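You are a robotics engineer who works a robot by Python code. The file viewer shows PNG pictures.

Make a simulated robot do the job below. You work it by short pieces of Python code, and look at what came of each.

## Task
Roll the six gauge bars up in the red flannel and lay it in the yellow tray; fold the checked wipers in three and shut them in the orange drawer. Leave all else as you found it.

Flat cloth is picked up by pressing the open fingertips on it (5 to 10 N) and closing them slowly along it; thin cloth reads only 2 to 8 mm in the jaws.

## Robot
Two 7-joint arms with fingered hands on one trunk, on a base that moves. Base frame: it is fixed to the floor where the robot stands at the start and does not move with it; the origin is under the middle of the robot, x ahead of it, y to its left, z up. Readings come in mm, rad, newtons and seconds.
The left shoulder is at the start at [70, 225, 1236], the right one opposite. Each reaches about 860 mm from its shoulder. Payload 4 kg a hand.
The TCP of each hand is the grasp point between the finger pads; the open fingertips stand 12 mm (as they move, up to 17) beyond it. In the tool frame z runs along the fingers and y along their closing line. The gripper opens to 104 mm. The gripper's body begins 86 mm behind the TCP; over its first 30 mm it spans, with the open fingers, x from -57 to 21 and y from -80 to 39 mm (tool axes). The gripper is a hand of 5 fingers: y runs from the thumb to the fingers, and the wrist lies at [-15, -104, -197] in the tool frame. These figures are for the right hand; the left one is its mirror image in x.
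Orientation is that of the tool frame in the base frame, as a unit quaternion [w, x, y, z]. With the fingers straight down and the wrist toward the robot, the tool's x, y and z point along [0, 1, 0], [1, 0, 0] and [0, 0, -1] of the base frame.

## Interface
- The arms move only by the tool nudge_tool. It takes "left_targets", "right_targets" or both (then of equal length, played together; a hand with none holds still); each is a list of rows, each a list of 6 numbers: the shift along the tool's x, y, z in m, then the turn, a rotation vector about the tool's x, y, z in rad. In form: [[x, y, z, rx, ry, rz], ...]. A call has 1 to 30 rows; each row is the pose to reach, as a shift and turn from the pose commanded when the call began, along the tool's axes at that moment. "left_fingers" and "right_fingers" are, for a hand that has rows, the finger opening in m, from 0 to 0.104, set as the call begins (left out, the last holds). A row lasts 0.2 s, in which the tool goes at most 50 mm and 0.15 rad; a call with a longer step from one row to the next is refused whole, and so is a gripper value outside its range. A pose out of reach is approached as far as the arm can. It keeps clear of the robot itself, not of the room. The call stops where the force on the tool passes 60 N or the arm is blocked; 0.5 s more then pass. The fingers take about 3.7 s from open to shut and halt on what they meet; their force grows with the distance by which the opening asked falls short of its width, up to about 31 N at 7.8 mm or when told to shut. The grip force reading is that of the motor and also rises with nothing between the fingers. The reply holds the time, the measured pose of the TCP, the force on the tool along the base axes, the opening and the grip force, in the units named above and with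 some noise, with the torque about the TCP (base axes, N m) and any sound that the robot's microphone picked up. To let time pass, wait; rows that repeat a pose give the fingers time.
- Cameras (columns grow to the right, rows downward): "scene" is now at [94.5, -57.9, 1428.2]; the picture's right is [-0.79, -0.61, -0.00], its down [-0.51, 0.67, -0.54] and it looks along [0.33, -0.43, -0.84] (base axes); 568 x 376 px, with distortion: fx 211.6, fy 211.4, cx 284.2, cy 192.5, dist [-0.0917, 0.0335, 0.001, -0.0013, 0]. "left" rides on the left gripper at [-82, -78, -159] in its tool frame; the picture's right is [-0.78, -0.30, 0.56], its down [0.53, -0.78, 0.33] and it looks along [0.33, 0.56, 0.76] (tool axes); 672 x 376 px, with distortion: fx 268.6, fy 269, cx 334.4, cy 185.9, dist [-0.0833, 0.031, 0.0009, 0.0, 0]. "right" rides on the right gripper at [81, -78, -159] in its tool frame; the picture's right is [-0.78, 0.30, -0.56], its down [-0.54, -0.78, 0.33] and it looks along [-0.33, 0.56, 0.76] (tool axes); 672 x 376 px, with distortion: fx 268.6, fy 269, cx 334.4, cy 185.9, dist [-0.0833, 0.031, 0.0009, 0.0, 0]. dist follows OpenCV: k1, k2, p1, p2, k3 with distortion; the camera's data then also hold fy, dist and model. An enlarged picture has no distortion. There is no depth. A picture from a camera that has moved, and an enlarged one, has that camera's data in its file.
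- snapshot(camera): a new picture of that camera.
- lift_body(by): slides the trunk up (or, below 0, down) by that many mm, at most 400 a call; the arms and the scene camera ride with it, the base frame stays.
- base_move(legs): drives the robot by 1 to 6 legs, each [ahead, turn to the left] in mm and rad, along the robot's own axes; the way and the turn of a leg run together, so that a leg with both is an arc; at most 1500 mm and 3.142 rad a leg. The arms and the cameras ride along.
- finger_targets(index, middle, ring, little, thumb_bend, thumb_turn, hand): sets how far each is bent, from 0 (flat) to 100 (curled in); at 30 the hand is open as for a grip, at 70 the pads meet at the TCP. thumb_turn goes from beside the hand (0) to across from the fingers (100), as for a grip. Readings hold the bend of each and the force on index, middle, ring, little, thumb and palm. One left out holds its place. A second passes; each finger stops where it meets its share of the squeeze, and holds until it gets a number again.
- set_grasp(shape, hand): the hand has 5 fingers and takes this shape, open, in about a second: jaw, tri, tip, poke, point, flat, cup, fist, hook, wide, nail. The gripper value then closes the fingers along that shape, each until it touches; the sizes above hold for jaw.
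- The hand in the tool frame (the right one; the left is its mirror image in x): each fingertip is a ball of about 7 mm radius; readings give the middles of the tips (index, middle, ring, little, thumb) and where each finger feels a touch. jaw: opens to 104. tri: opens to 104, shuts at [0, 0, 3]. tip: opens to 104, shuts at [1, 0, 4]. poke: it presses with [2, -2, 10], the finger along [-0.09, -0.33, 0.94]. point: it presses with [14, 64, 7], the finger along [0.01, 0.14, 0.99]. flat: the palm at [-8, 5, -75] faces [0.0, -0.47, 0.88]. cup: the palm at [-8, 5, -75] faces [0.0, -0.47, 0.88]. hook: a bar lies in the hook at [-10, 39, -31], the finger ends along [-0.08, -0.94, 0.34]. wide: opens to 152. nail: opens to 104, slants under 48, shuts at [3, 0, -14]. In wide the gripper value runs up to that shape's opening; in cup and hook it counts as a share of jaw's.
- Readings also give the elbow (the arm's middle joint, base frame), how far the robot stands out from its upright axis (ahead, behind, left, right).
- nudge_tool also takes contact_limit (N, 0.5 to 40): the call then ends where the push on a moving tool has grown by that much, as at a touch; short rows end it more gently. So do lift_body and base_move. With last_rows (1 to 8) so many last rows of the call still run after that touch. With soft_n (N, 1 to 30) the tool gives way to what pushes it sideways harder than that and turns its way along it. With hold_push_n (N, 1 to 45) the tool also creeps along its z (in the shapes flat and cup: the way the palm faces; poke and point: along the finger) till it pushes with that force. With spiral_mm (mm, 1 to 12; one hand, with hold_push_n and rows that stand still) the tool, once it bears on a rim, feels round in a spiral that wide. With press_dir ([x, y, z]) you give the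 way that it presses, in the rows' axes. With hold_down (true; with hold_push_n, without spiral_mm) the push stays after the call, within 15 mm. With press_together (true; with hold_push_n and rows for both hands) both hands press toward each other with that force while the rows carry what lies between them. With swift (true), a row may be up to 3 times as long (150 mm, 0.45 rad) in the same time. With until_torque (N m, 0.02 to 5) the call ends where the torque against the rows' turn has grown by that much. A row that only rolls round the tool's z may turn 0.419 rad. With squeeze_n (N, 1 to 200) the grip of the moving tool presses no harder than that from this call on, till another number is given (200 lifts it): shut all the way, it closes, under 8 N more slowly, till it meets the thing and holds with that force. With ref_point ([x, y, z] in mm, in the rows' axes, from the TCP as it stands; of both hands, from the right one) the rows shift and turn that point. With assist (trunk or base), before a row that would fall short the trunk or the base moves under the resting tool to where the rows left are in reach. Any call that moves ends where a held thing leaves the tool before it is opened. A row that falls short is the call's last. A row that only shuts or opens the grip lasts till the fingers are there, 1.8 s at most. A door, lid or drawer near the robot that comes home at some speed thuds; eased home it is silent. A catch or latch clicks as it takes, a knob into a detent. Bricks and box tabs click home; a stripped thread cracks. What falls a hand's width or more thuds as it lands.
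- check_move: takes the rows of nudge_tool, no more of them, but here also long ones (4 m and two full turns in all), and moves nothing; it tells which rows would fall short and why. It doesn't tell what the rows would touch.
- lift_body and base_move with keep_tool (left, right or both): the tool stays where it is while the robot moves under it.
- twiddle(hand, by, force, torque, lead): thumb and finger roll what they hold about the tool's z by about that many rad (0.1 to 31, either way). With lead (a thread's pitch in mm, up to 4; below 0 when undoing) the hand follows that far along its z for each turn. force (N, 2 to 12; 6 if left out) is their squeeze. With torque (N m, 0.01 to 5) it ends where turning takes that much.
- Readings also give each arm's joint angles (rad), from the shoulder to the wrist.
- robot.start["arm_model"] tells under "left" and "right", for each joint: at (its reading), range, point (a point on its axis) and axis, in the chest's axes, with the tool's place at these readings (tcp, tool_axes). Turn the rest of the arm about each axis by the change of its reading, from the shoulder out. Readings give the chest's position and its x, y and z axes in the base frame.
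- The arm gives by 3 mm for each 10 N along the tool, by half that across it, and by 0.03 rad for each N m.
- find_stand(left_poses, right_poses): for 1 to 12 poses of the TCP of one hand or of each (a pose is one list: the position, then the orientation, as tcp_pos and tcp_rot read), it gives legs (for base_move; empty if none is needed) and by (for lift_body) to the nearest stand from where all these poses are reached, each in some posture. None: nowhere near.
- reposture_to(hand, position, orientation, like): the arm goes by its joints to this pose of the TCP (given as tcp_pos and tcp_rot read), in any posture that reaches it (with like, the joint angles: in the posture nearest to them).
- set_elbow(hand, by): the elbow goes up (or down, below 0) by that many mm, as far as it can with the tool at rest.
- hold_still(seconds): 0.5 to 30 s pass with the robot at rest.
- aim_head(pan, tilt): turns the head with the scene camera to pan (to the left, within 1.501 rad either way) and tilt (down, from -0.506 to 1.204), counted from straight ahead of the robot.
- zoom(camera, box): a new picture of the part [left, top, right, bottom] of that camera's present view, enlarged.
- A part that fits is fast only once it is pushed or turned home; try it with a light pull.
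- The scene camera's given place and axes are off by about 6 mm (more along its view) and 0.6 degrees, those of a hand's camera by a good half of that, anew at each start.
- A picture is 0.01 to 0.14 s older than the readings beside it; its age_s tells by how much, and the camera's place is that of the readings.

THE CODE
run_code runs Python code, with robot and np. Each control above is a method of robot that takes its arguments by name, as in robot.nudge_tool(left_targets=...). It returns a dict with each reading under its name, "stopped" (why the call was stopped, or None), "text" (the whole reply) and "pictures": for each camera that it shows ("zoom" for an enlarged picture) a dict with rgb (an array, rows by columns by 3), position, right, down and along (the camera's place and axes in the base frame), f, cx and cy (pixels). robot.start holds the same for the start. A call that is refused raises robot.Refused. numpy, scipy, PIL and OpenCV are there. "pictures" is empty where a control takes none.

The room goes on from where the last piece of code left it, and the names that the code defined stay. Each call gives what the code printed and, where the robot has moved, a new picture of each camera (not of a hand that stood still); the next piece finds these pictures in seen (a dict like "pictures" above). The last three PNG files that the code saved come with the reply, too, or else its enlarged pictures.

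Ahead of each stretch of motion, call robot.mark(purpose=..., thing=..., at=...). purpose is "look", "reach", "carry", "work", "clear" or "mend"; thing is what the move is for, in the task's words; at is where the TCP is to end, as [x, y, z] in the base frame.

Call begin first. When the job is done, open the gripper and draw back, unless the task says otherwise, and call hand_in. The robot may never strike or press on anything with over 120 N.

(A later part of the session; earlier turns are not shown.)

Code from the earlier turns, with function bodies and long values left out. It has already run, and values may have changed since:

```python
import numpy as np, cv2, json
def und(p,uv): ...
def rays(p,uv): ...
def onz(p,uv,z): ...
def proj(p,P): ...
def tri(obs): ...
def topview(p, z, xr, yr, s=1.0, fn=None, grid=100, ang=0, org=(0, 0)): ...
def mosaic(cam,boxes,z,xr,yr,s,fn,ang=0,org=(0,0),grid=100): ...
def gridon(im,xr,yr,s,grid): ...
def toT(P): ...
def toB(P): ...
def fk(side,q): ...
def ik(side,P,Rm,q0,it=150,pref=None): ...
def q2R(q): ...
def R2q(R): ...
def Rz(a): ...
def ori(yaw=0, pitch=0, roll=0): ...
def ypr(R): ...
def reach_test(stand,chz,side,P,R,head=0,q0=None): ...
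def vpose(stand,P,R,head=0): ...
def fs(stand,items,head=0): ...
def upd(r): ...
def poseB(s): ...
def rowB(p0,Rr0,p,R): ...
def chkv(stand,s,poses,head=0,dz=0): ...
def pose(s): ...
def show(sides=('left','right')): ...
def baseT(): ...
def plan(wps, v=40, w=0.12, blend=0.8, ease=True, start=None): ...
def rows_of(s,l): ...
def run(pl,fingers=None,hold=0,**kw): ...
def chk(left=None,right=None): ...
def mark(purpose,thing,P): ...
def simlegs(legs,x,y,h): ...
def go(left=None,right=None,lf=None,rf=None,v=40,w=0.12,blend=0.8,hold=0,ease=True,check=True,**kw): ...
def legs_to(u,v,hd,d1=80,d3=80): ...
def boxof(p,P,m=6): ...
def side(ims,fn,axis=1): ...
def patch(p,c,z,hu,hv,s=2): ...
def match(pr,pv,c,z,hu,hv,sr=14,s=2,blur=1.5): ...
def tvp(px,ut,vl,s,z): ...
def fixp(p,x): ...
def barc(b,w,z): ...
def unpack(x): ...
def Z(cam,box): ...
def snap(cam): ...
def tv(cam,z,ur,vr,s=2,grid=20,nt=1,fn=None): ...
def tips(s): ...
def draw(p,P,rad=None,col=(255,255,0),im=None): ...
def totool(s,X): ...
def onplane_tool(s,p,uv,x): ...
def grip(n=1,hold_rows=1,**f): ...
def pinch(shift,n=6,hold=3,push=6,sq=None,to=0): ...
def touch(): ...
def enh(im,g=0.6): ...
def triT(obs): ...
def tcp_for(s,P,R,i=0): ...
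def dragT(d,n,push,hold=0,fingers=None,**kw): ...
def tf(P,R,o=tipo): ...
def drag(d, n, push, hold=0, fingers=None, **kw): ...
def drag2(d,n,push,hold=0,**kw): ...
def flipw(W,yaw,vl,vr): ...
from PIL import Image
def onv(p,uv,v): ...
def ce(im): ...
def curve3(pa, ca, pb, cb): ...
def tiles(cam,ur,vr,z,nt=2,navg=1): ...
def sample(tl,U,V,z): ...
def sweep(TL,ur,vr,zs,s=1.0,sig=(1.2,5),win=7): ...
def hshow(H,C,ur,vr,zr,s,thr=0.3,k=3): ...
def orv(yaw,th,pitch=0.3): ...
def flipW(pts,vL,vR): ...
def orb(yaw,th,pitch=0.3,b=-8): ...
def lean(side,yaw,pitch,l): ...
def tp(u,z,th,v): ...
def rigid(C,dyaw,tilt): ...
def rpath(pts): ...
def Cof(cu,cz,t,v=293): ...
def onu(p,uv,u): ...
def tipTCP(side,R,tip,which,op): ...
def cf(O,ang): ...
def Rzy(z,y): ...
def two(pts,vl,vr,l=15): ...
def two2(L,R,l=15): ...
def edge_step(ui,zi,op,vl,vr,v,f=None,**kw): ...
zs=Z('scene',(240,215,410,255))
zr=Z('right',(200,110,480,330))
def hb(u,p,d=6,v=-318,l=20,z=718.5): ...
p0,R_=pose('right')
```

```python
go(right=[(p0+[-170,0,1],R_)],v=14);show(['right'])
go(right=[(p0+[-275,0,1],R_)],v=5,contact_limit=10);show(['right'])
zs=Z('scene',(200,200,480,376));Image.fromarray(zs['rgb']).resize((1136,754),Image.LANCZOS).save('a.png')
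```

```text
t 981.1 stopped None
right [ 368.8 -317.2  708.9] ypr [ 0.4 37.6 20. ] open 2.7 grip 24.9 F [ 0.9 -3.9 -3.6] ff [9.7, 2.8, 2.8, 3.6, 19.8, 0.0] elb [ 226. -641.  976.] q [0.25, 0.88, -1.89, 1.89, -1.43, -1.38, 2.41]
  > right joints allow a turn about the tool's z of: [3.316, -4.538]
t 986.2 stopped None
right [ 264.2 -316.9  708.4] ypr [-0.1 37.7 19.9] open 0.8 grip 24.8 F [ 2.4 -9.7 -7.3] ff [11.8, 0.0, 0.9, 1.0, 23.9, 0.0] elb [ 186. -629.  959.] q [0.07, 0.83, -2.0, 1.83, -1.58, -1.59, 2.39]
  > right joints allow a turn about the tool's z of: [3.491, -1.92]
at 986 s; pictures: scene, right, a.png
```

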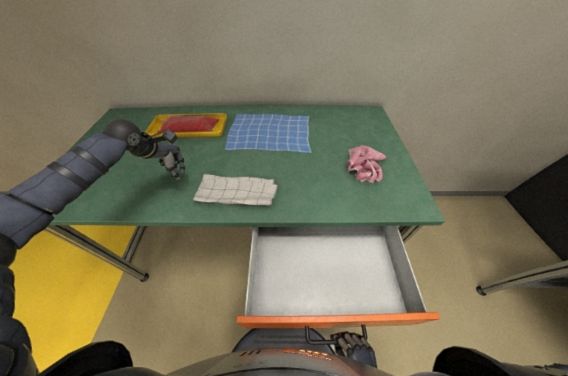

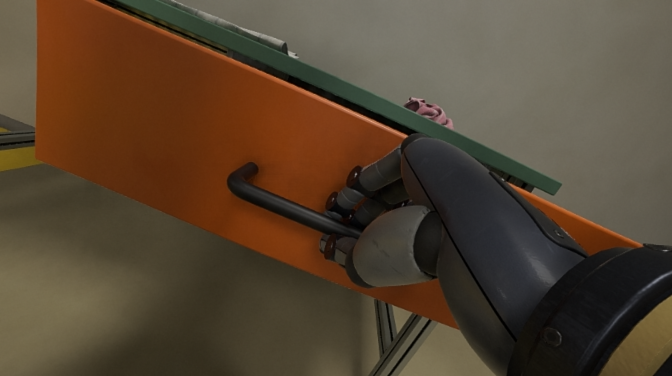

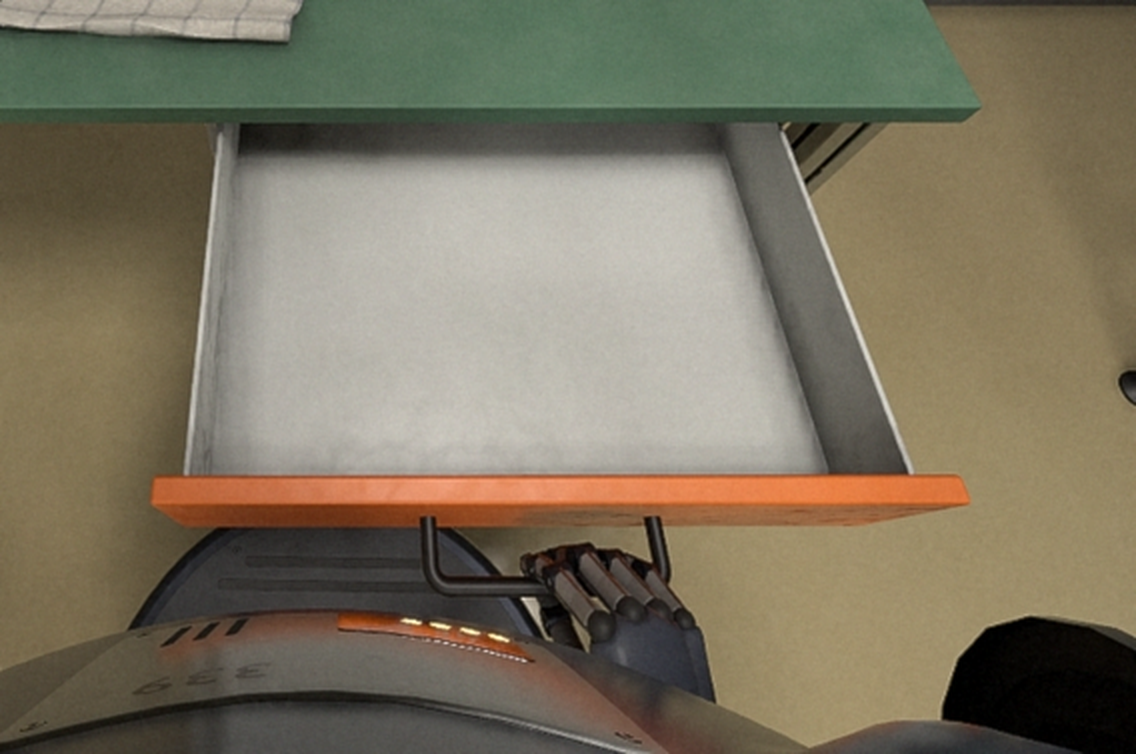

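```python
mark('clear','orange drawer handle',(300,-400,880))
grip(n=4,right=30);show(['right'])
p1,R_=pose('right')
way=[(p1-R_[:,2]*35,R_),((245,-385,800),lean('right',0,25,25)),((330,-400,880),lean('right',0,12,20)),((500,-230,900),lean('right',0,0,10)),((610,-115,885),lean('right',0,-3,5))]
chk(right=way)
for p in [(153,478),(158,502),(968,502),(962,477),(188,474),(216,125),(910,474),(781,123)]:
    print(p,[toT(onz(zs,np.array([p])/2,z)[0]).round(0) for z in (775,790)])
for p in [(212,472),(238,155),(828,472),(724,152)]:
    print(p,[toT(onz(zs,np.array([p])/2,z)[0]).round(0) for z in (650,670,690)])
```

```text
t 989.1 stopped None
right [ 264.1 -317.1  705.6] ypr [-0.1 37.7 19.9] open 28.9 grip 0.0 F [-2.1  1.4  0.3] ff [0.1, 0.1, 0.0, 0.0, 0.0, 0.0] elb [ 184. -629.  959.] q [0.07, 0.83, -1.99, 1.82, -1.58, -1.58, 2.4]
  > right joints allow a turn about the tool's z of: [3.491, -1.92]
chk: right hand would fall short: row 3, 4, 5 (row 3: joint 4 at its end (1 is at the shoulder); short by 63.0 mm and 0.14 rad; another posture of the arm reaches the last pose; with assist the robot looks for a place from which the rows are in reach)
(153, 478) [array([311., -51., 775.]), array([309., -54., 790.])]
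(158, 502) [array([297., -57., 775.]), array([296., -60., 790.])]
(968, 502) [array([ 302., -590.,  775.]), array([ 300., -580.,  790.])]
(962, 477) [array([ 316., -593.,  775.]), array([ 314., -583.,  790.])]
(188, 474) [array([313., -74., 775.]), array([311., -77., 790.])]
(216, 125) [array([577., -66., 775.]), array([568., -69., 790.])]
(910, 474) [array([ 317., -558.,  775.]), array([ 315., -549.,  790.])]
(781, 123) [array([ 583., -560.,  775.]), array([ 575., -551.,  790.])]
(212, 472) [array([331., -73., 650.]), array([328., -76., 670.]), array([326., -79., 690.])]
(238, 155) [array([611., -70., 650.]), array([601., -73., 670.]), array([591., -76., 690.])]
(828, 472) [array([ 335., -570.,  650.]), array([ 332., -559.,  670.]), array([ 330., -549.,  690.])]
(724, 152) [array([ 619., -568.,  650.]), array([ 609., -557.,  670.]), array([ 598., -547.,  690.])]
at 989 s; pictures: scene, right
```

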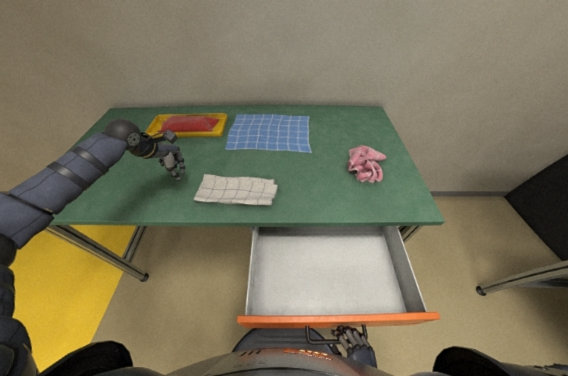

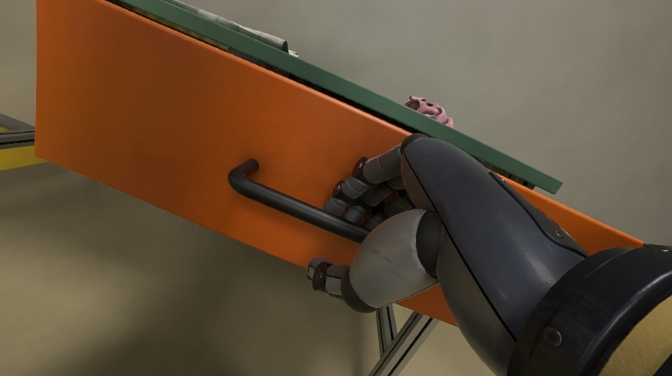

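```python
way=[(p1-R_[:,2]*35,R_),((245,-375,790),lean('right',0,38,28)),((275,-385,840),lean('right',0,38,32)),((420,-335,850),lean('right',0,36,28)),((540,-220,870),lean('right',0,18,14)),((625,-112,880),lean('right',0,-3,5))]
chk(right=way)
```

```text
chk: every row is in reach
at 989 s; pictures: scene
```

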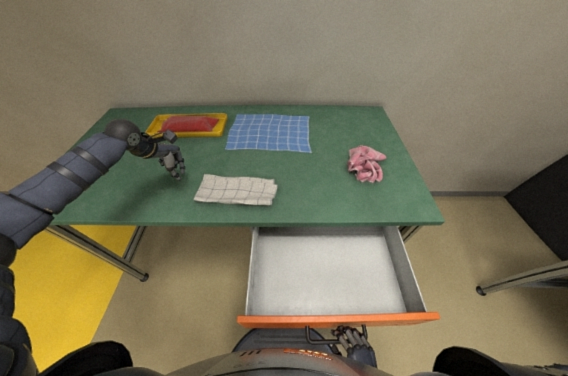

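```python
GL=lean('left',0,-4,5);GR=lean('right',0,-4,5)
way[-1]=(tipTCP('right',GR,(659,-108,872),'index',30),GR)
go(right=way,v=[10,20,22,30,30,25],w=0.1)
upd(robot.set_grasp(shape='tip',hand='right'))
mark('reach','folded white wiper',(648,112,836))
go(left=[(tipTCP('left',GL,(672,112,856),'index',30),GL),(tipTCP('left',GL,(672,112,834),'index',30),GL)],right=[(tipTCP('right',GR,(659,-108,856),'index',30),GR),(tipTCP('right',GR,(659,-108,834),'index',30),GR)],lf=30,rf=30,v=[7,4],hold=2)
show(['left','right']);print(tips('left')[[0,4]],tips('right')[[0,4]])
z1=Z('left',(260,140,460,310));z2=Z('right',(212,140,412,310));side([z1['rgb'],z2['rgb']],'b.png')
```

```text
t 1000.9 stopped None
left [650.5 112.7 839. ] ypr [-0.  -3.9 -5. ] open 29.6 grip 0.0 F [ 2.  -1.2 -0.2] ff [0.1, 0.1, 0.0, 0.0, 0.0, 0.0] elb [ 308.  325. 1067.] q [0.74, 1.02, -0.99, 1.82, 0.8, -1.03, 0.82]
right [ 636.7 -109.2  839.6] ypr [-0.2 -3.9  4.9] open 30.0 grip 0.0 F [-1.3 -0.1  0.8] ff [0.1, 0.0, 0.0, 0.0, 0.0, 0.0] elb [ 464. -441. 1039.] q [1.06, 0.19, -1.44, 1.59, 0.52, -1.42, 1.43]
  > left joints allow a turn about the tool's z of: [3.316, -2.443]
  > right joints allow a turn about the tool's z of: [1.571, -2.618]
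[[671.63 111.48 833.22]
 [627.65 112.84 837.94]] [[ 658.1  -108.77  833.24]
 [ 613.27 -108.88  838.72]]
at 1001 s; pictures: scene, right, left, b.png
```

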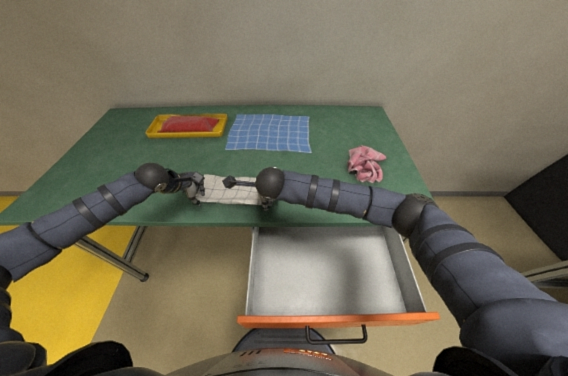

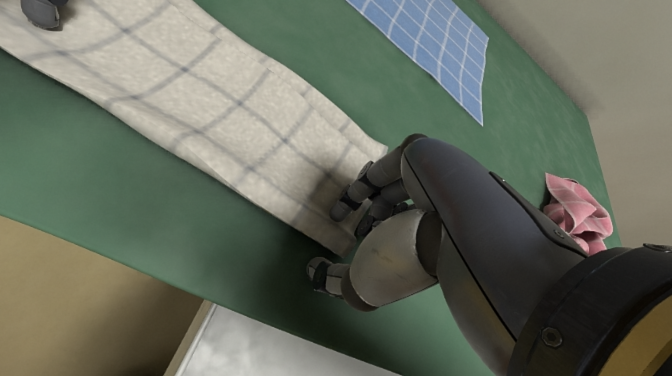

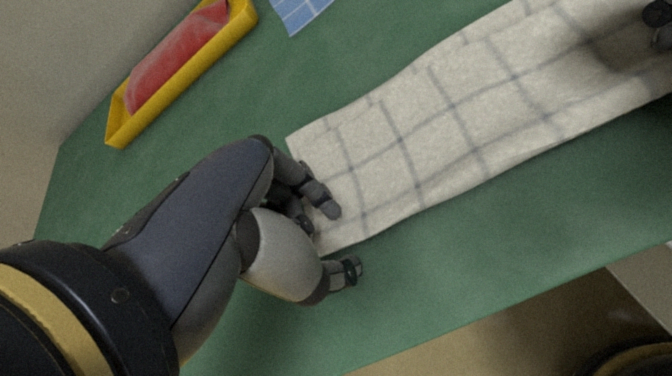

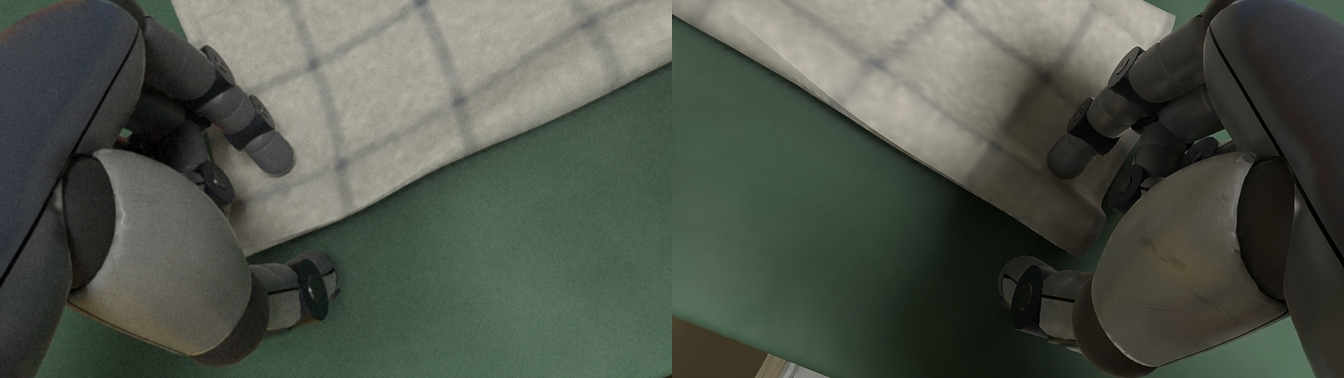

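```python
mark('work','slide the folded wiper to the edge',(546,112,836))
drag2({'left':(0,0,0),'right':(0,0,0)},1,4,hold=4)
drag2({'left':(-104,0,0),'right':(-90,0,0)},13,4,hold=1);show(['left','right']);print(tips('left')[[0,4]],tips('right')[[0,4]])
ims=[tv('left',824,(510,620),(40,180),4,10,2),tv('right',824,(510,620),(-180,-40),4,10,2)];side(ims,'a.png')
```

```text
t 1005.5 stopped None
left [547.6 111.9 836.5] ypr [ 0.  -3.4 -5. ] open 26.1 grip 0.0 F [3.6 0.5 5. ] ff [0.0, 0.0, 0.0, 0.1, 0.0, 0.0] elb [ 242.  361. 1102.] q [0.53, 1.26, -0.98, 2.17, 0.64, -0.98, 1.07]
right [ 546.5 -108.8  834.1] ypr [-0.2 -3.9  5. ] open 27.7 grip 0.2 F [-0.7  0.7  0.6] ff [0.0, 0.0, 0.0, 0.0, 0.0, 0.0] elb [ 445. -450. 1011.] q [0.96, 0.22, -1.48, 1.87, 0.4, -1.61, 1.58]
  > left joints allow a turn about the tool's z of: [3.84, -2.094]
  > right joints allow a turn about the tool's z of: [1.571, -4.189]
[[568.97 110.38 829.92]
 [524.81 112.02 835.23]] [[ 566.84 -108.58  829.13]
 [ 523.11 -108.48  833.19]]
at 1006 s; pictures: scene, right, left, a.png
```

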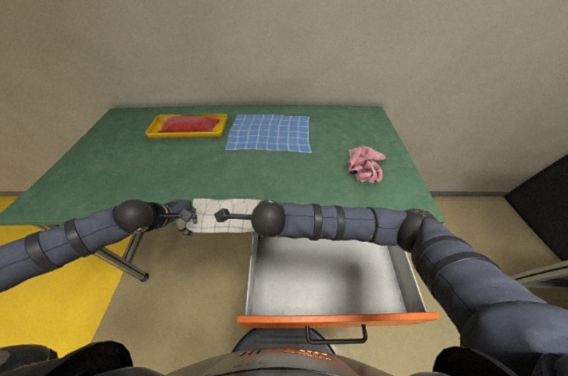

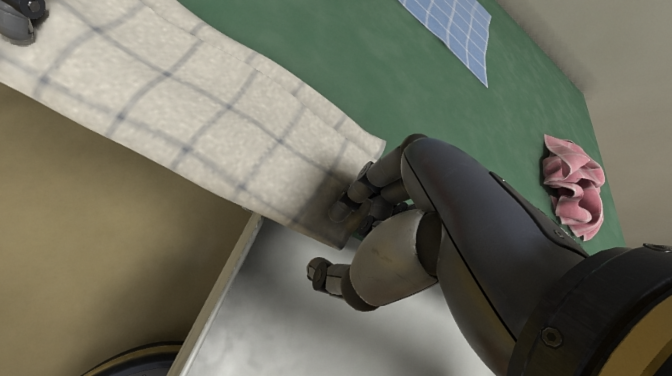

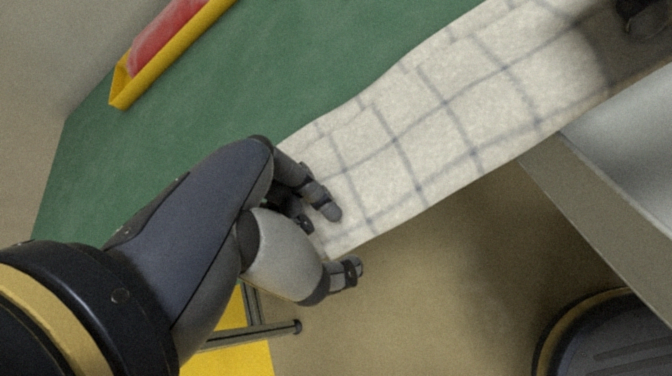

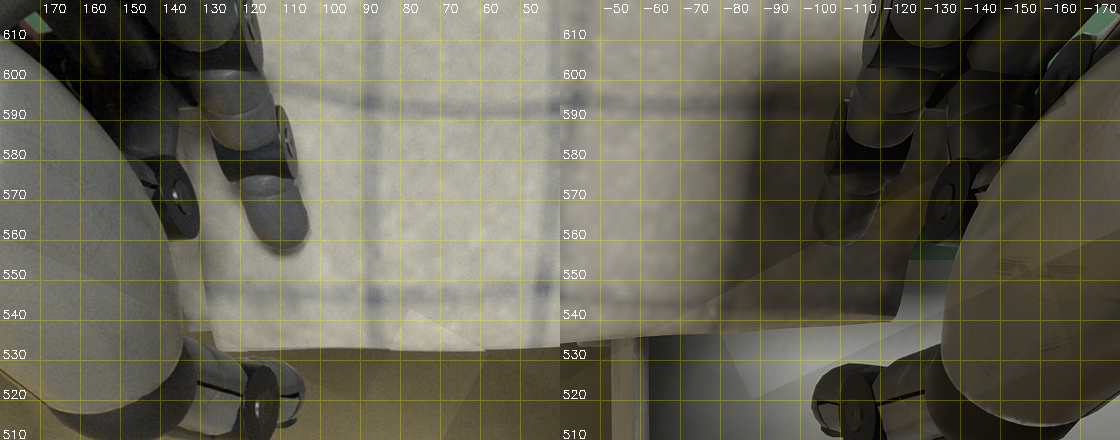

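```python
Lw=[];Rw=[]
for p,op,u,z in [(0,34,566,835),(18,44,564,837),(36,52,566,838),(36,52,604,838)]:
    GL=lean('left',0,p,5);GR=lean('right',0,p,5)
    Lw.append((tipTCP('left',GL,(u,110,z),'index',op),GL));Rw.append((tipTCP('right',GR,(u,-106,z),'index',op),GR))
go(left=Lw,right=Rw,lf=52,rf=52,v=8,w=0.1,hold=1,blend=0.4);show(['left','right']);print(tips('left')[[0,4]],tips('right')[[0,4]])
z1=Z('left',(260,140,460,330));z2=Z('right',(212,140,412,330));side([z1['rgb'],z2['rgb']],'b.png')
```

```text
t 1009.3 stopped None
left [573.6 110.1 817.6] ypr [-0.1 35.5 -4.9] open 52.6 grip 0.0 F [3.1 1.9 2.1] ff [0.1, 0.1, 0.0, 0.0, 0.0, 0.0] elb [ 194.  351. 1057.] q [0.05, 1.18, -0.9, 2.09, -0.82, -0.78, 1.95]
right [ 574.7 -106.   821.7] ypr [ 0.4 35.9  4.6] open 53.4 grip 0.1 F [-1.7  0.4  0.9] ff [0.1, 0.0, 0.0, 0.0, 0.0, 0.0] elb [ 414. -442.  971.] q [0.83, 0.19, -1.78, 1.8, -0.49, -1.63, 1.78]
  > left joints allow a turn about the tool's z of: [0.873, -2.443]
  > right joints allow a turn about the tool's z of: [1.047, -2.269]
[[602.2  110.12 833.65]
 [548.26 111.08 795.27]] [[ 604.92 -105.64  837.76]
 [ 548.44 -106.43  799.47]]
at 1009 s; pictures: scene, right, left, b.png
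```

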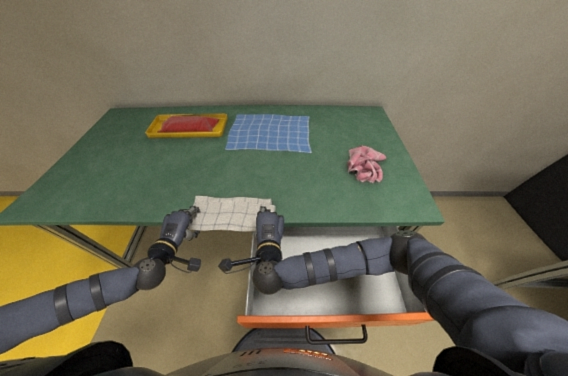

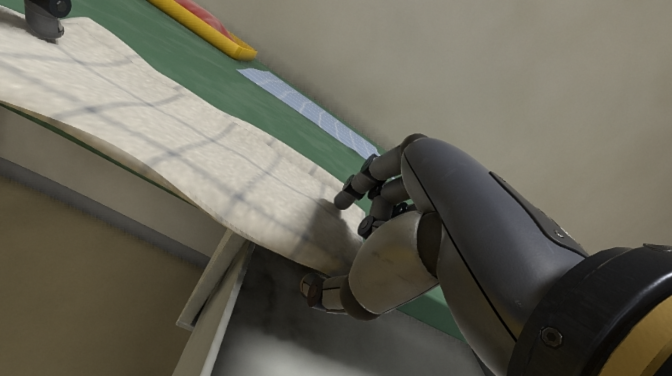

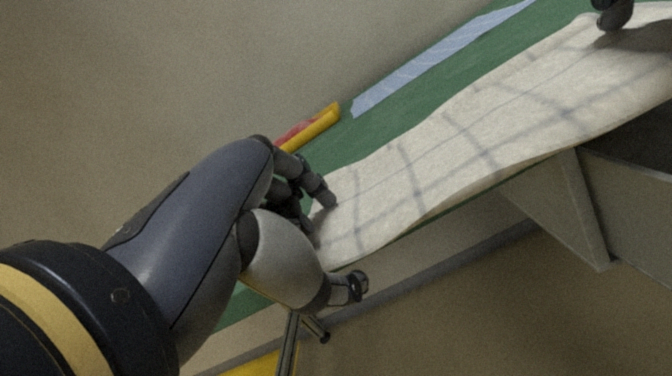

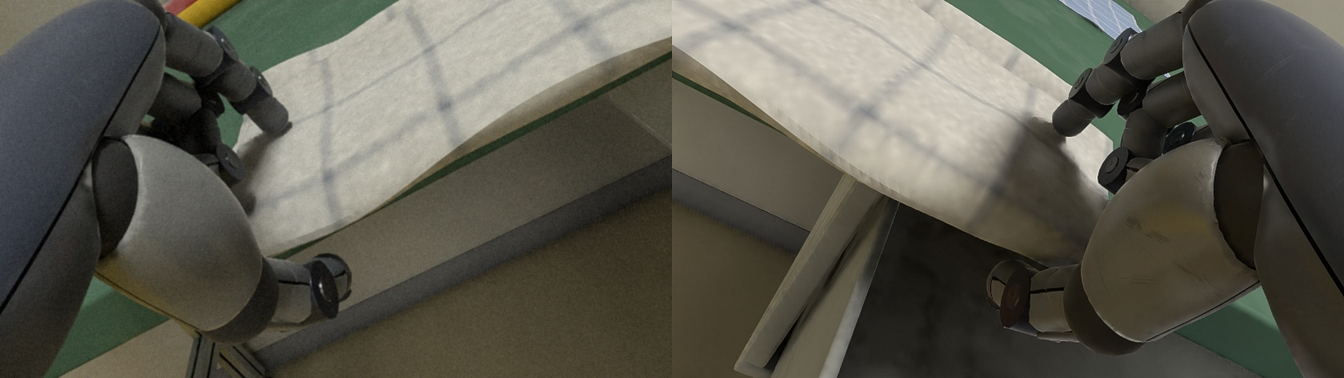

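```python
edge_step(585,837,28,110,-106,2.6,hold=1)
print(tips('left')[[0,4]],tips('right')[[0,4]])
edge_step(564,835,3,110,-106,2.6,f=0,hold=3,squeeze_n=12)
print(tips('left')[[0,4]],tips('right')[[0,4]]);show(['left','right'])
z1=Z('left',(260,140,460,310));z2=Z('right',(212,140,412,310));side([z1['rgb'],z2['rgb']],'b.png')
```

```text
[[574.82 108.92 830.88]
 [555.05 110.03 817.77]] [[ 574.97 -105.28  830.48]
 [ 554.42 -106.25  816.75]]
[[563.13 108.17 835.07]
 [548.57 109.9  827.54]] [[ 561.96 -103.23  834.18]
 [ 547.53 -105.32  824.61]]
t 1013.2 stopped None
left [554.7 110.1 833. ] ypr [-0. 36. -5.] open 10.1 grip 11.7 F [2.3 0.8 0.6] ff [0.1, 0.1, 0.1, 0.0, 0.1, 0.1] elb [ 188.  359. 1075.] q [0.0, 1.24, -0.89, 2.17, -0.85, -0.83, 1.97]
right [ 554.8 -106.4  832.2] ypr [ 0.  35.9  5.2] open 7.4 grip 11.9 F [-0.7 -0.2  0.5] ff [0.1, 0.0, 0.0, 0.1, 0.1, 0.1] elb [ 413. -442.  969.] q [0.82, 0.19, -1.8, 1.87, -0.51, -1.69, 1.77]
  > left joints allow a turn about the tool's z of: [0.873, -2.443]
  > right joints allow a turn about the tool's z of: [1.047, -2.269]
at 1013 s; pictures: scene, right, left, b.png
```

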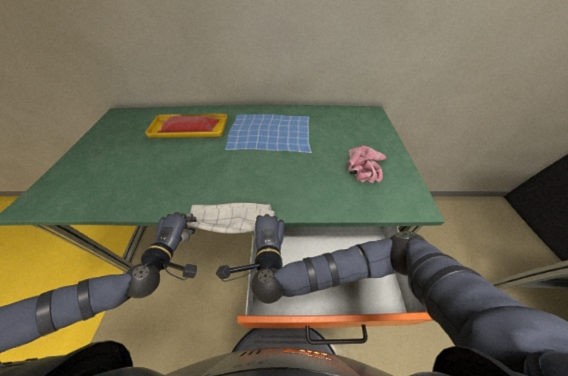

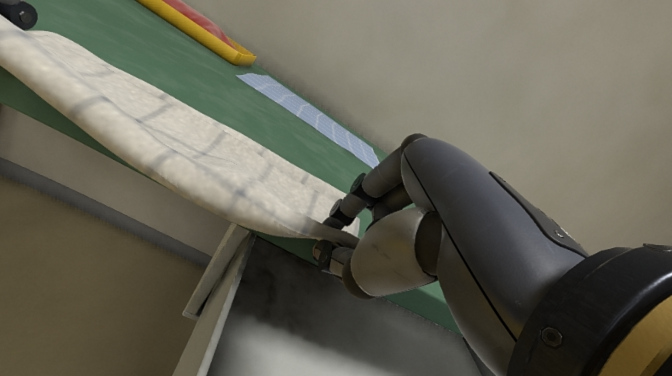

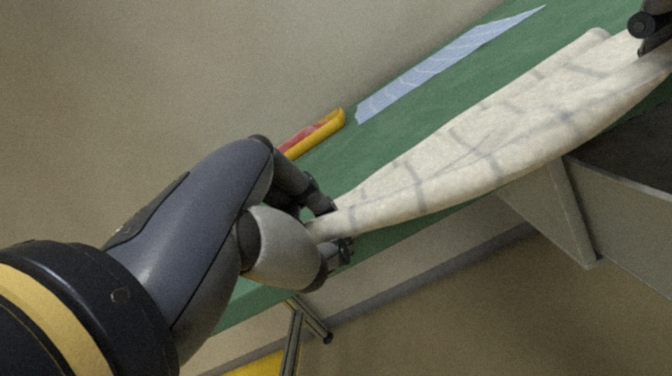

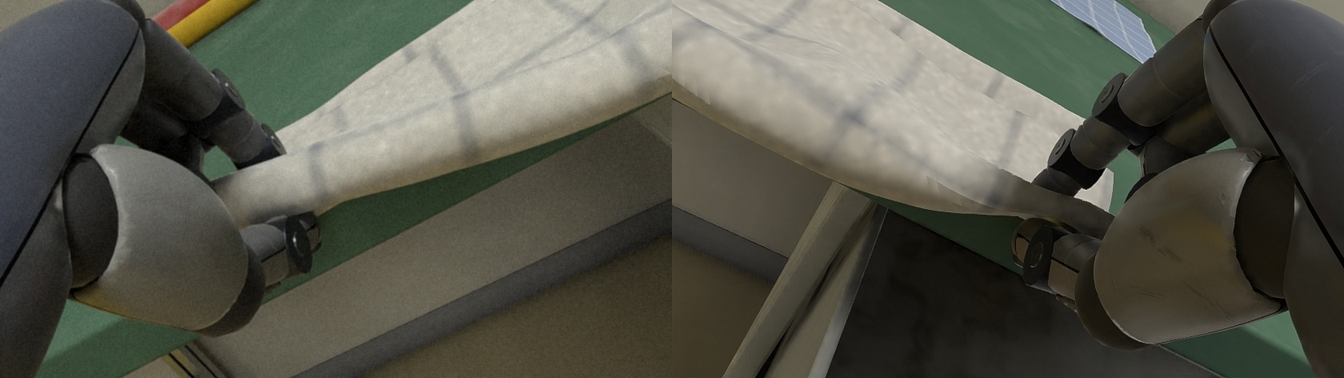

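```python
a=two2([(550,110,40,32),(530,60,95,24),(505,-130,85,20),(500,-192,40,20)],[(550,-106,40,32),(530,-156,95,24),(505,-346,85,20),(500,-408,40,20)],l=6)
chk(**{k:v+[((500,v[-1][0][1],770),v[-1][1]),((435,v[-1][0][1],690),v[-1][1])] for k,v in a.items()})
```

```text
chk: left hand would fall short: row 2, 3, 4 (row 2: joint 4 at its end (1 is at the shoulder); short by 8.0 mm and 0.017 rad; another posture of the arm reaches the last pose; with assist the robot looks for a place from which the rows are in reach) | right hand would fall short: row 3, 4 (row 3: joint 4 at its end (1 is at the shoulder); short by 77.0 mm and 0.035 rad; another posture of the arm reaches the last pose; with assist the robot looks for a place from which the rows are in reach)
at 1013 s; pictures: scene
```

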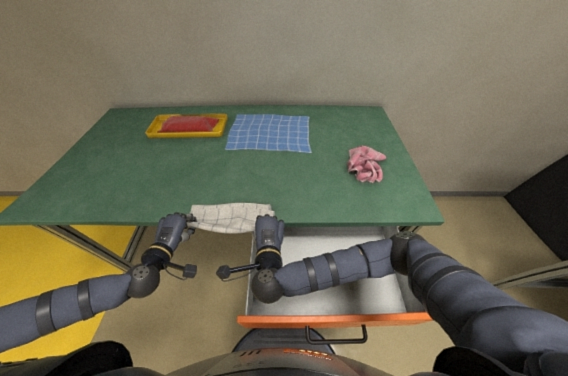

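```python
Lp=[(565,110,35,34),(605,70,100,28),(605,-150,100,28),(560,-192,45,28),(510,-192,0,26)]
a=two2(Lp,[(u,v-216,h,p) for u,v,h,p in Lp],l=6)
chk(**{k:v+[((503,v[-1][0][1],770),v[-1][1]),((435,v[-1][0][1],690),lean(k,0,18,6))] for k,v in a.items()})
```

```text
chk: every row is in reach
at 1013 s; pictures: scene
```

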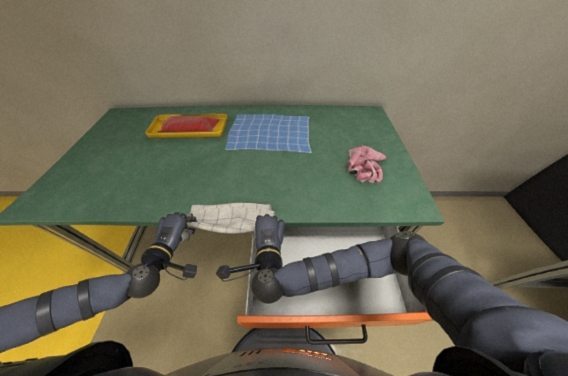

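```python
mark('carry','folded white wiper',(435,-192,690))
go(**a,v=[10,18,26,18,14],w=0.08,hold=1);show(['left','right'])
pl_=snap('left');pr_=snap('right');ps=snap('scene')
side([pl_['rgb'],pr_['rgb']],'a.png')
zs=Z('scene',(220,170,450,340));Image.fromarray(zs['rgb']).resize((1136,754),Image.LANCZOS).save('b.png')
```

```text
t 1019.2 stopped None
left [ 510.9 -192.3  826.4] ypr [ 0.4 26.1 -6.1] open 9.4 grip 12.0 F [ 1.  -0.1  0.2] ff [0.1, 0.0, 0.0, 0.1, 0.0, 0.0] elb [295. 147. 903.] q [0.38, 0.35, -1.38, 2.09, -0.63, -1.52, 1.4]
right [ 508.2 -408.1  827.9] ypr [-0.3 26.3  6. ] open 7.4 grip 11.6 F [-1.5 -0.6  0.5] ff [0.0, 0.0, 0.1, 0.1, 0.0, 0.0] elb [ 247. -706. 1098.] q [0.63, 1.26, -1.65, 2.34, -0.62, -1.1, 1.94]
  > left joints allow a turn about the tool's z of: [2.269, -1.047]
  > right joints allow a turn about the tool's z of: [1.222, -5.236]
at 1020 s; pictures: scene, right, left, a.png, b.png
```

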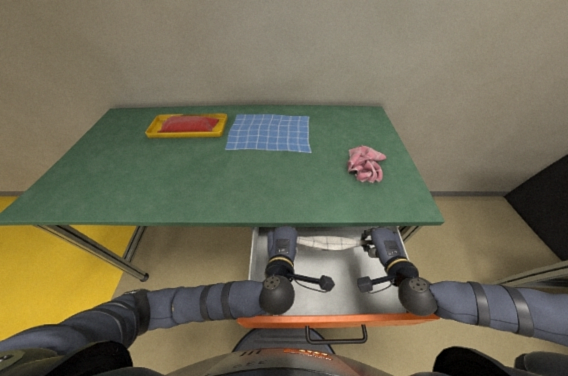

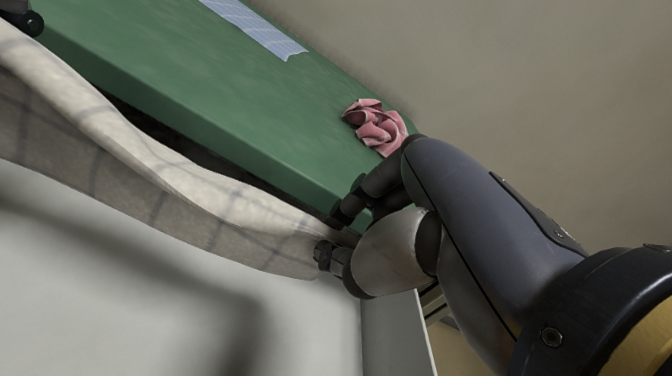

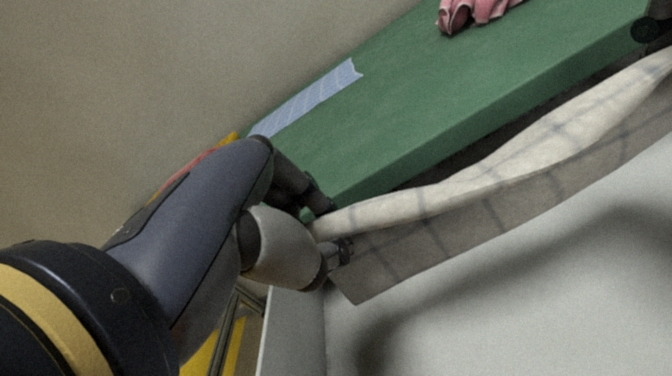

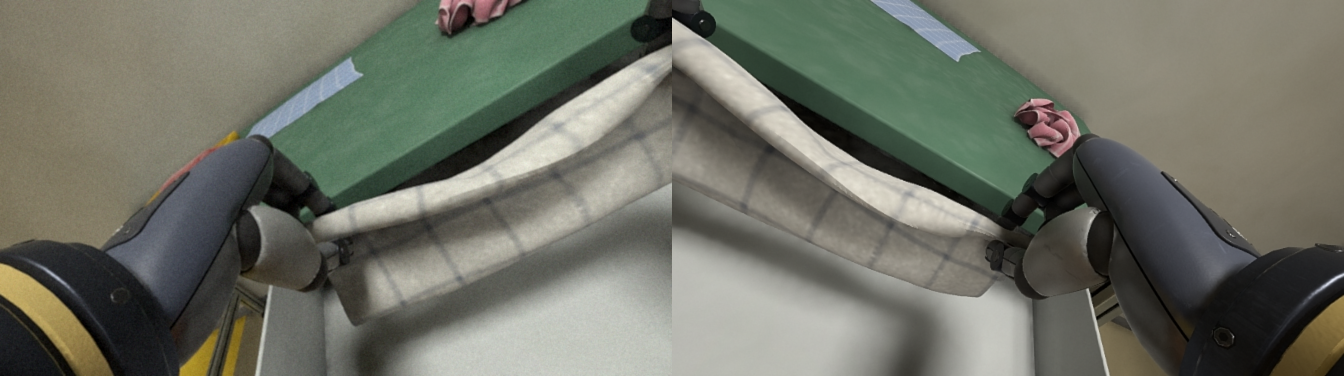

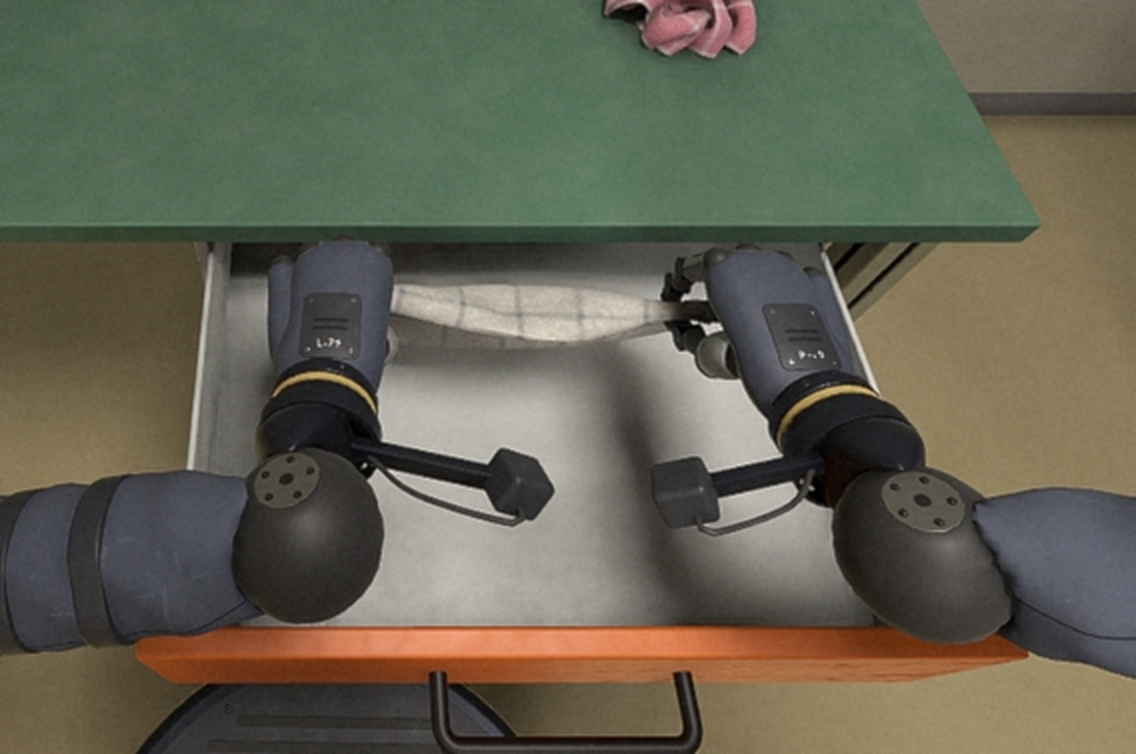

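```python
for z in (650,665,680,695):
    print(z,toT(onz(pl_,np.array([(324,320),(325.5,370)]),z)).round(0).tolist(),toT(onz(pr_,np.array([(361,310),(361,370)]),z)).round(0).tolist())
print('low edge',triT([(pl_,(520,253)),(zs,np.array((503,347))/2)]),triT([(pl_,(585,222)),(pr_,(153,224))]),triT([(pl_,(520,253)),(pr_,(88,196))]))
```

```text
650 [[578.0, -61.0, 650.0], [513.0, -61.0, 650.0]] [[603.0, -572.0, 650.0], [518.0, -569.0, 650.0]]
665 [[567.0, -71.0, 665.0], [505.0, -71.0, 665.0]] [[590.0, -560.0, 665.0], [510.0, -557.0, 665.0]]
680 [[556.0, -81.0, 680.0], [498.0, -81.0, 680.0]] [[578.0, -548.0, 680.0], [502.0, -545.0, 680.0]]
695 [[545.0, -92.0, 695.0], [490.0, -92.0, 695.0]] [[565.0, -536.0, 695.0], [494.0, -533.0, 695.0]]
low edge (array([ 534.1, -313.7,  676.6]), array([0., 0.])) (array([ 443.7, -312.3,  827.1]), array([4.6, 4.6])) (array([ 443.5, -284.2,  825.9]), array([4.1, 4.1]))
at 1020 s; pictures: none, as the robot has not moved
```

```python
Lp=[(506,-192,768-827,22),(474,-192,734-827,12),(442,-192,700-827,5)]
go(**two2(Lp,[(u,v-216,h,p) for u,v,h,p in Lp],l=6),v=[12,10,9],w=0.08,hold=1,contact_limit=12);show(['left','right'])
zs=Z('scene',(220,170,450,340));Image.fromarray(zs['rgb']).resize((1136,754),Image.LANCZOS).save('b.png')
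```

```text
t 1028.6 stopped None
left [ 441.9 -191.6  700.2] ypr [-0.1  5.1 -5.9] open 9.4 grip 12.1 F [0.6 1.  0.9] ff [0.0, 0.1, 0.0, 0.0, 0.1, 0.1] elb [259. 149. 891.] q [0.26, 0.36, -1.38, 1.92, -0.39, -1.4, 1.47]
right [ 441.5 -408.1  700.2] ypr [-0.2  5.1  6. ] open 6.2 grip 12.1 F [-0.3 -0.7  1.3] ff [0.1, 0.0, 0.0, 0.0, 0.0, 0.0] elb [ 262. -690. 1065.] q [0.61, 1.14, -1.77, 2.13, -0.39, -0.97, 1.93]
  > left joints allow a turn about the tool's z of: [1.92, -1.222]
  > right joints allow a turn about the tool's z of: [1.92, -5.411]
at 1029 s; pictures: scene, right, left, b.png
```

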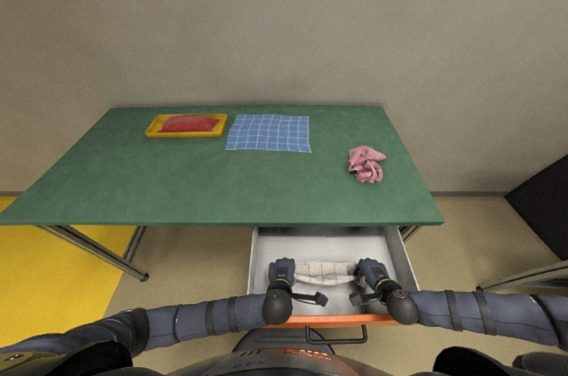

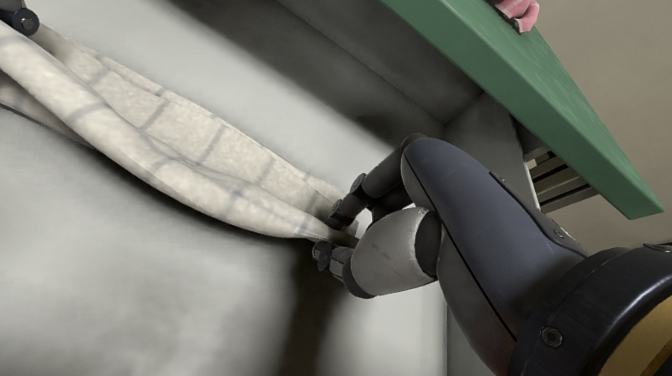

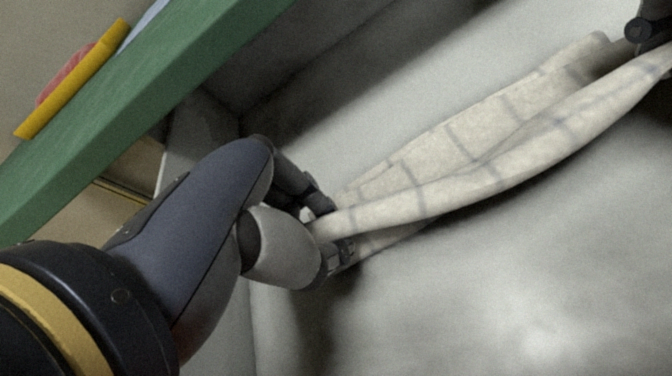

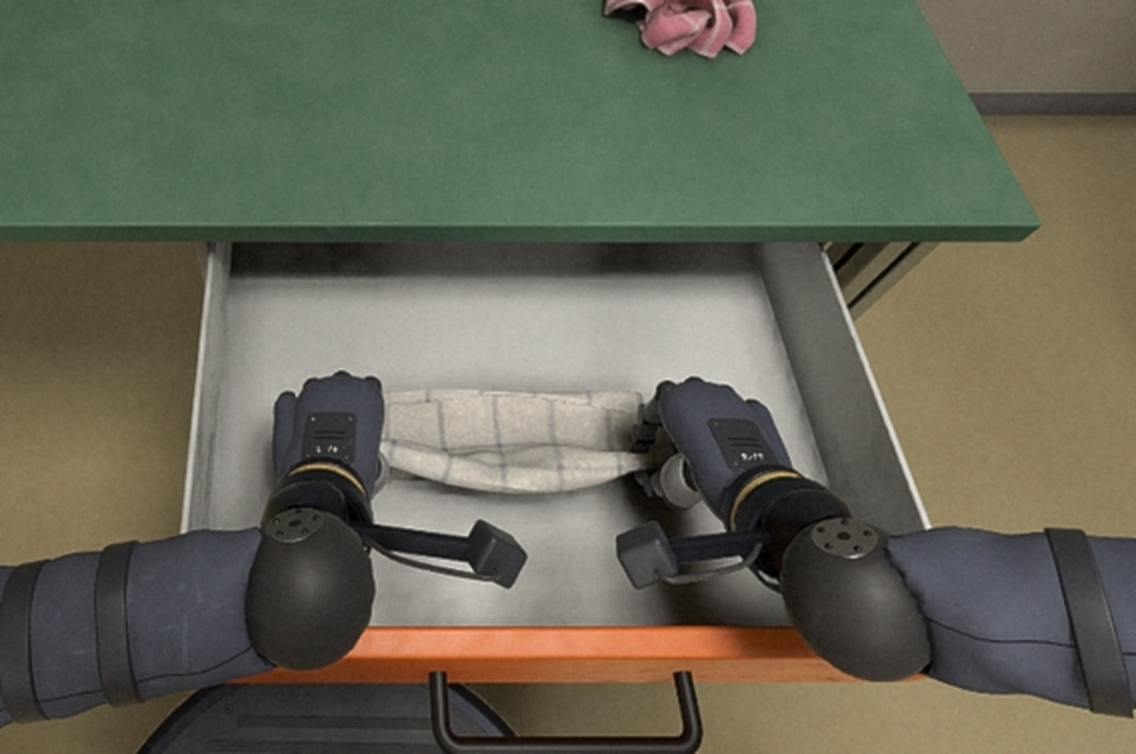

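```python
Lp=[(424,-192,697-827,6)]
go(**two2(Lp,[(u,v-216,h,p) for u,v,h,p in Lp],l=6),v=6)
mark('clear','folded white wiper',(450,-155,860))
grip(n=3,left=28,right=28)
go(**two2([(420,-156,700-827,6),(440,-152,770-827,8),(500,-140,860-827,14)],[(420,-446,700-827,6),(440,-450,770-827,8),(500,-440,860-827,14)],l=4),v=[9,18,22],hold=1);show(['left','right'])
zs=Z('scene',(220,170,450,340));Image.fromarray(zs['rgb']).resize((1136,754),Image.LANCZOS).save('b.png')
```

```text
t 1035.4 stopped None
left [ 500.  -139.8  860.1] ypr [ 0.  13.7 -4.2] open 28.5 grip 0.1 F [2.2 0.2 0. ] ff [0.1, 0.0, 0.0, 0.0, 0.0, 0.1] elb [308. 179. 921.] q [0.43, 0.45, -1.22, 2.32, -0.26, -1.68, 1.24]
right [ 499.5 -439.4  860.9] ypr [ 0.  14.   3.9] open 27.3 grip 0.2 F [-1.3  1.4 -0.6] ff [0.0, 0.1, 0.1, 0.0, 0.0, 0.1] elb [ 223. -722. 1150.] q [0.79, 1.43, -1.56, 2.46, -0.11, -0.97, 1.67]
  > left joints allow a turn about the tool's z of: [5.585, -0.873]
  > right joints allow a turn about the tool's z of: [1.571, -0.698]
at 1035 s; pictures: scene, right, left, b.png
```

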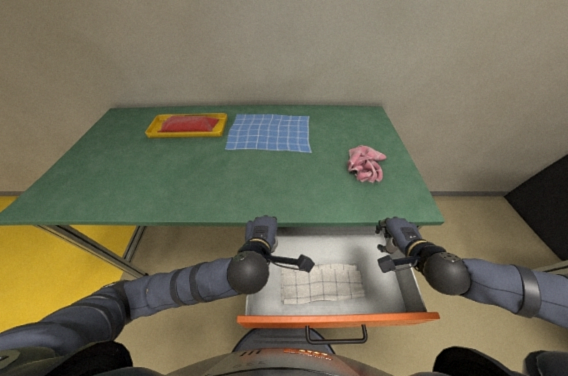

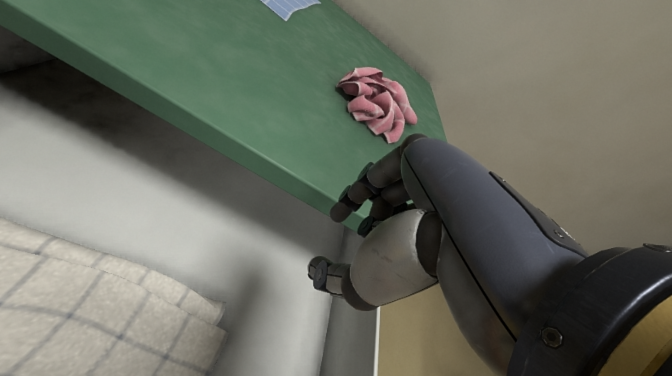

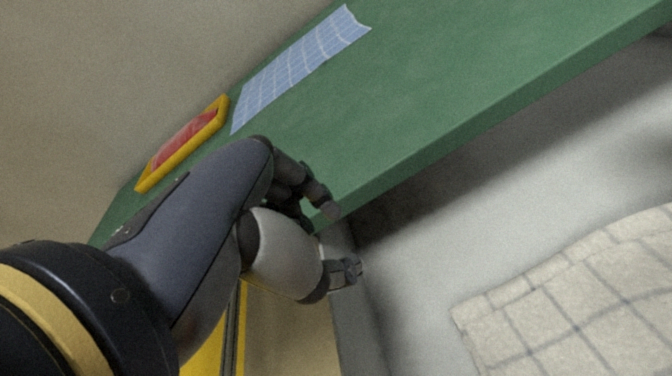

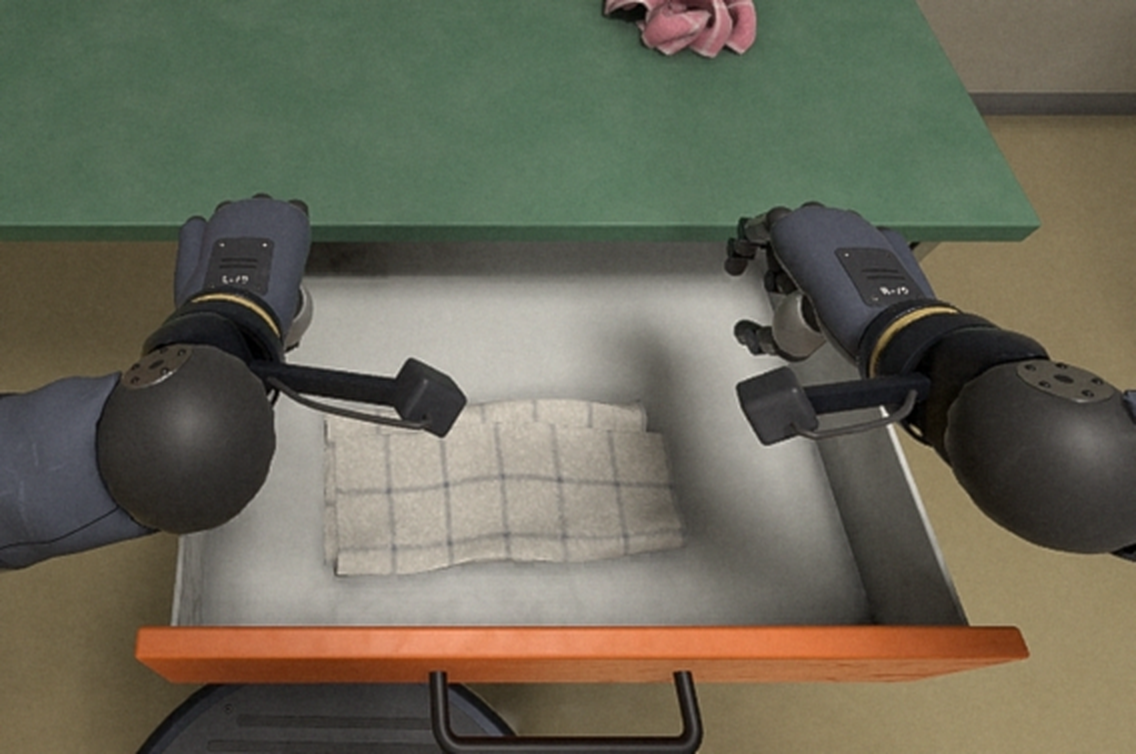

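```python
im=tv('scene',823,(540,1240),(-680,200),1.4,40,3,'a.png')
GR=lean('right',0,30,8)
print(tipTCP('right',GR,(918,-260,829),'thumb',0))
chk(right=[((700,-350,880),GR),(tipTCP('right',GR,(918,-260,829),'thumb',0),GR),(tipTCP('right',GR,(700,-190,829),'thumb',0),GR),(tipTCP('right',GR,(595,20,829),'thumb',0),GR)],left=[((560,0,890),lean('left',0,10,5))]+[((600,200,890),lean('left',0,0,8))]*3)
```

```text
[ 922.71 -260.5   835.84]
chk: every row is in reach
at 1035 s; pictures: scene, a.png
```

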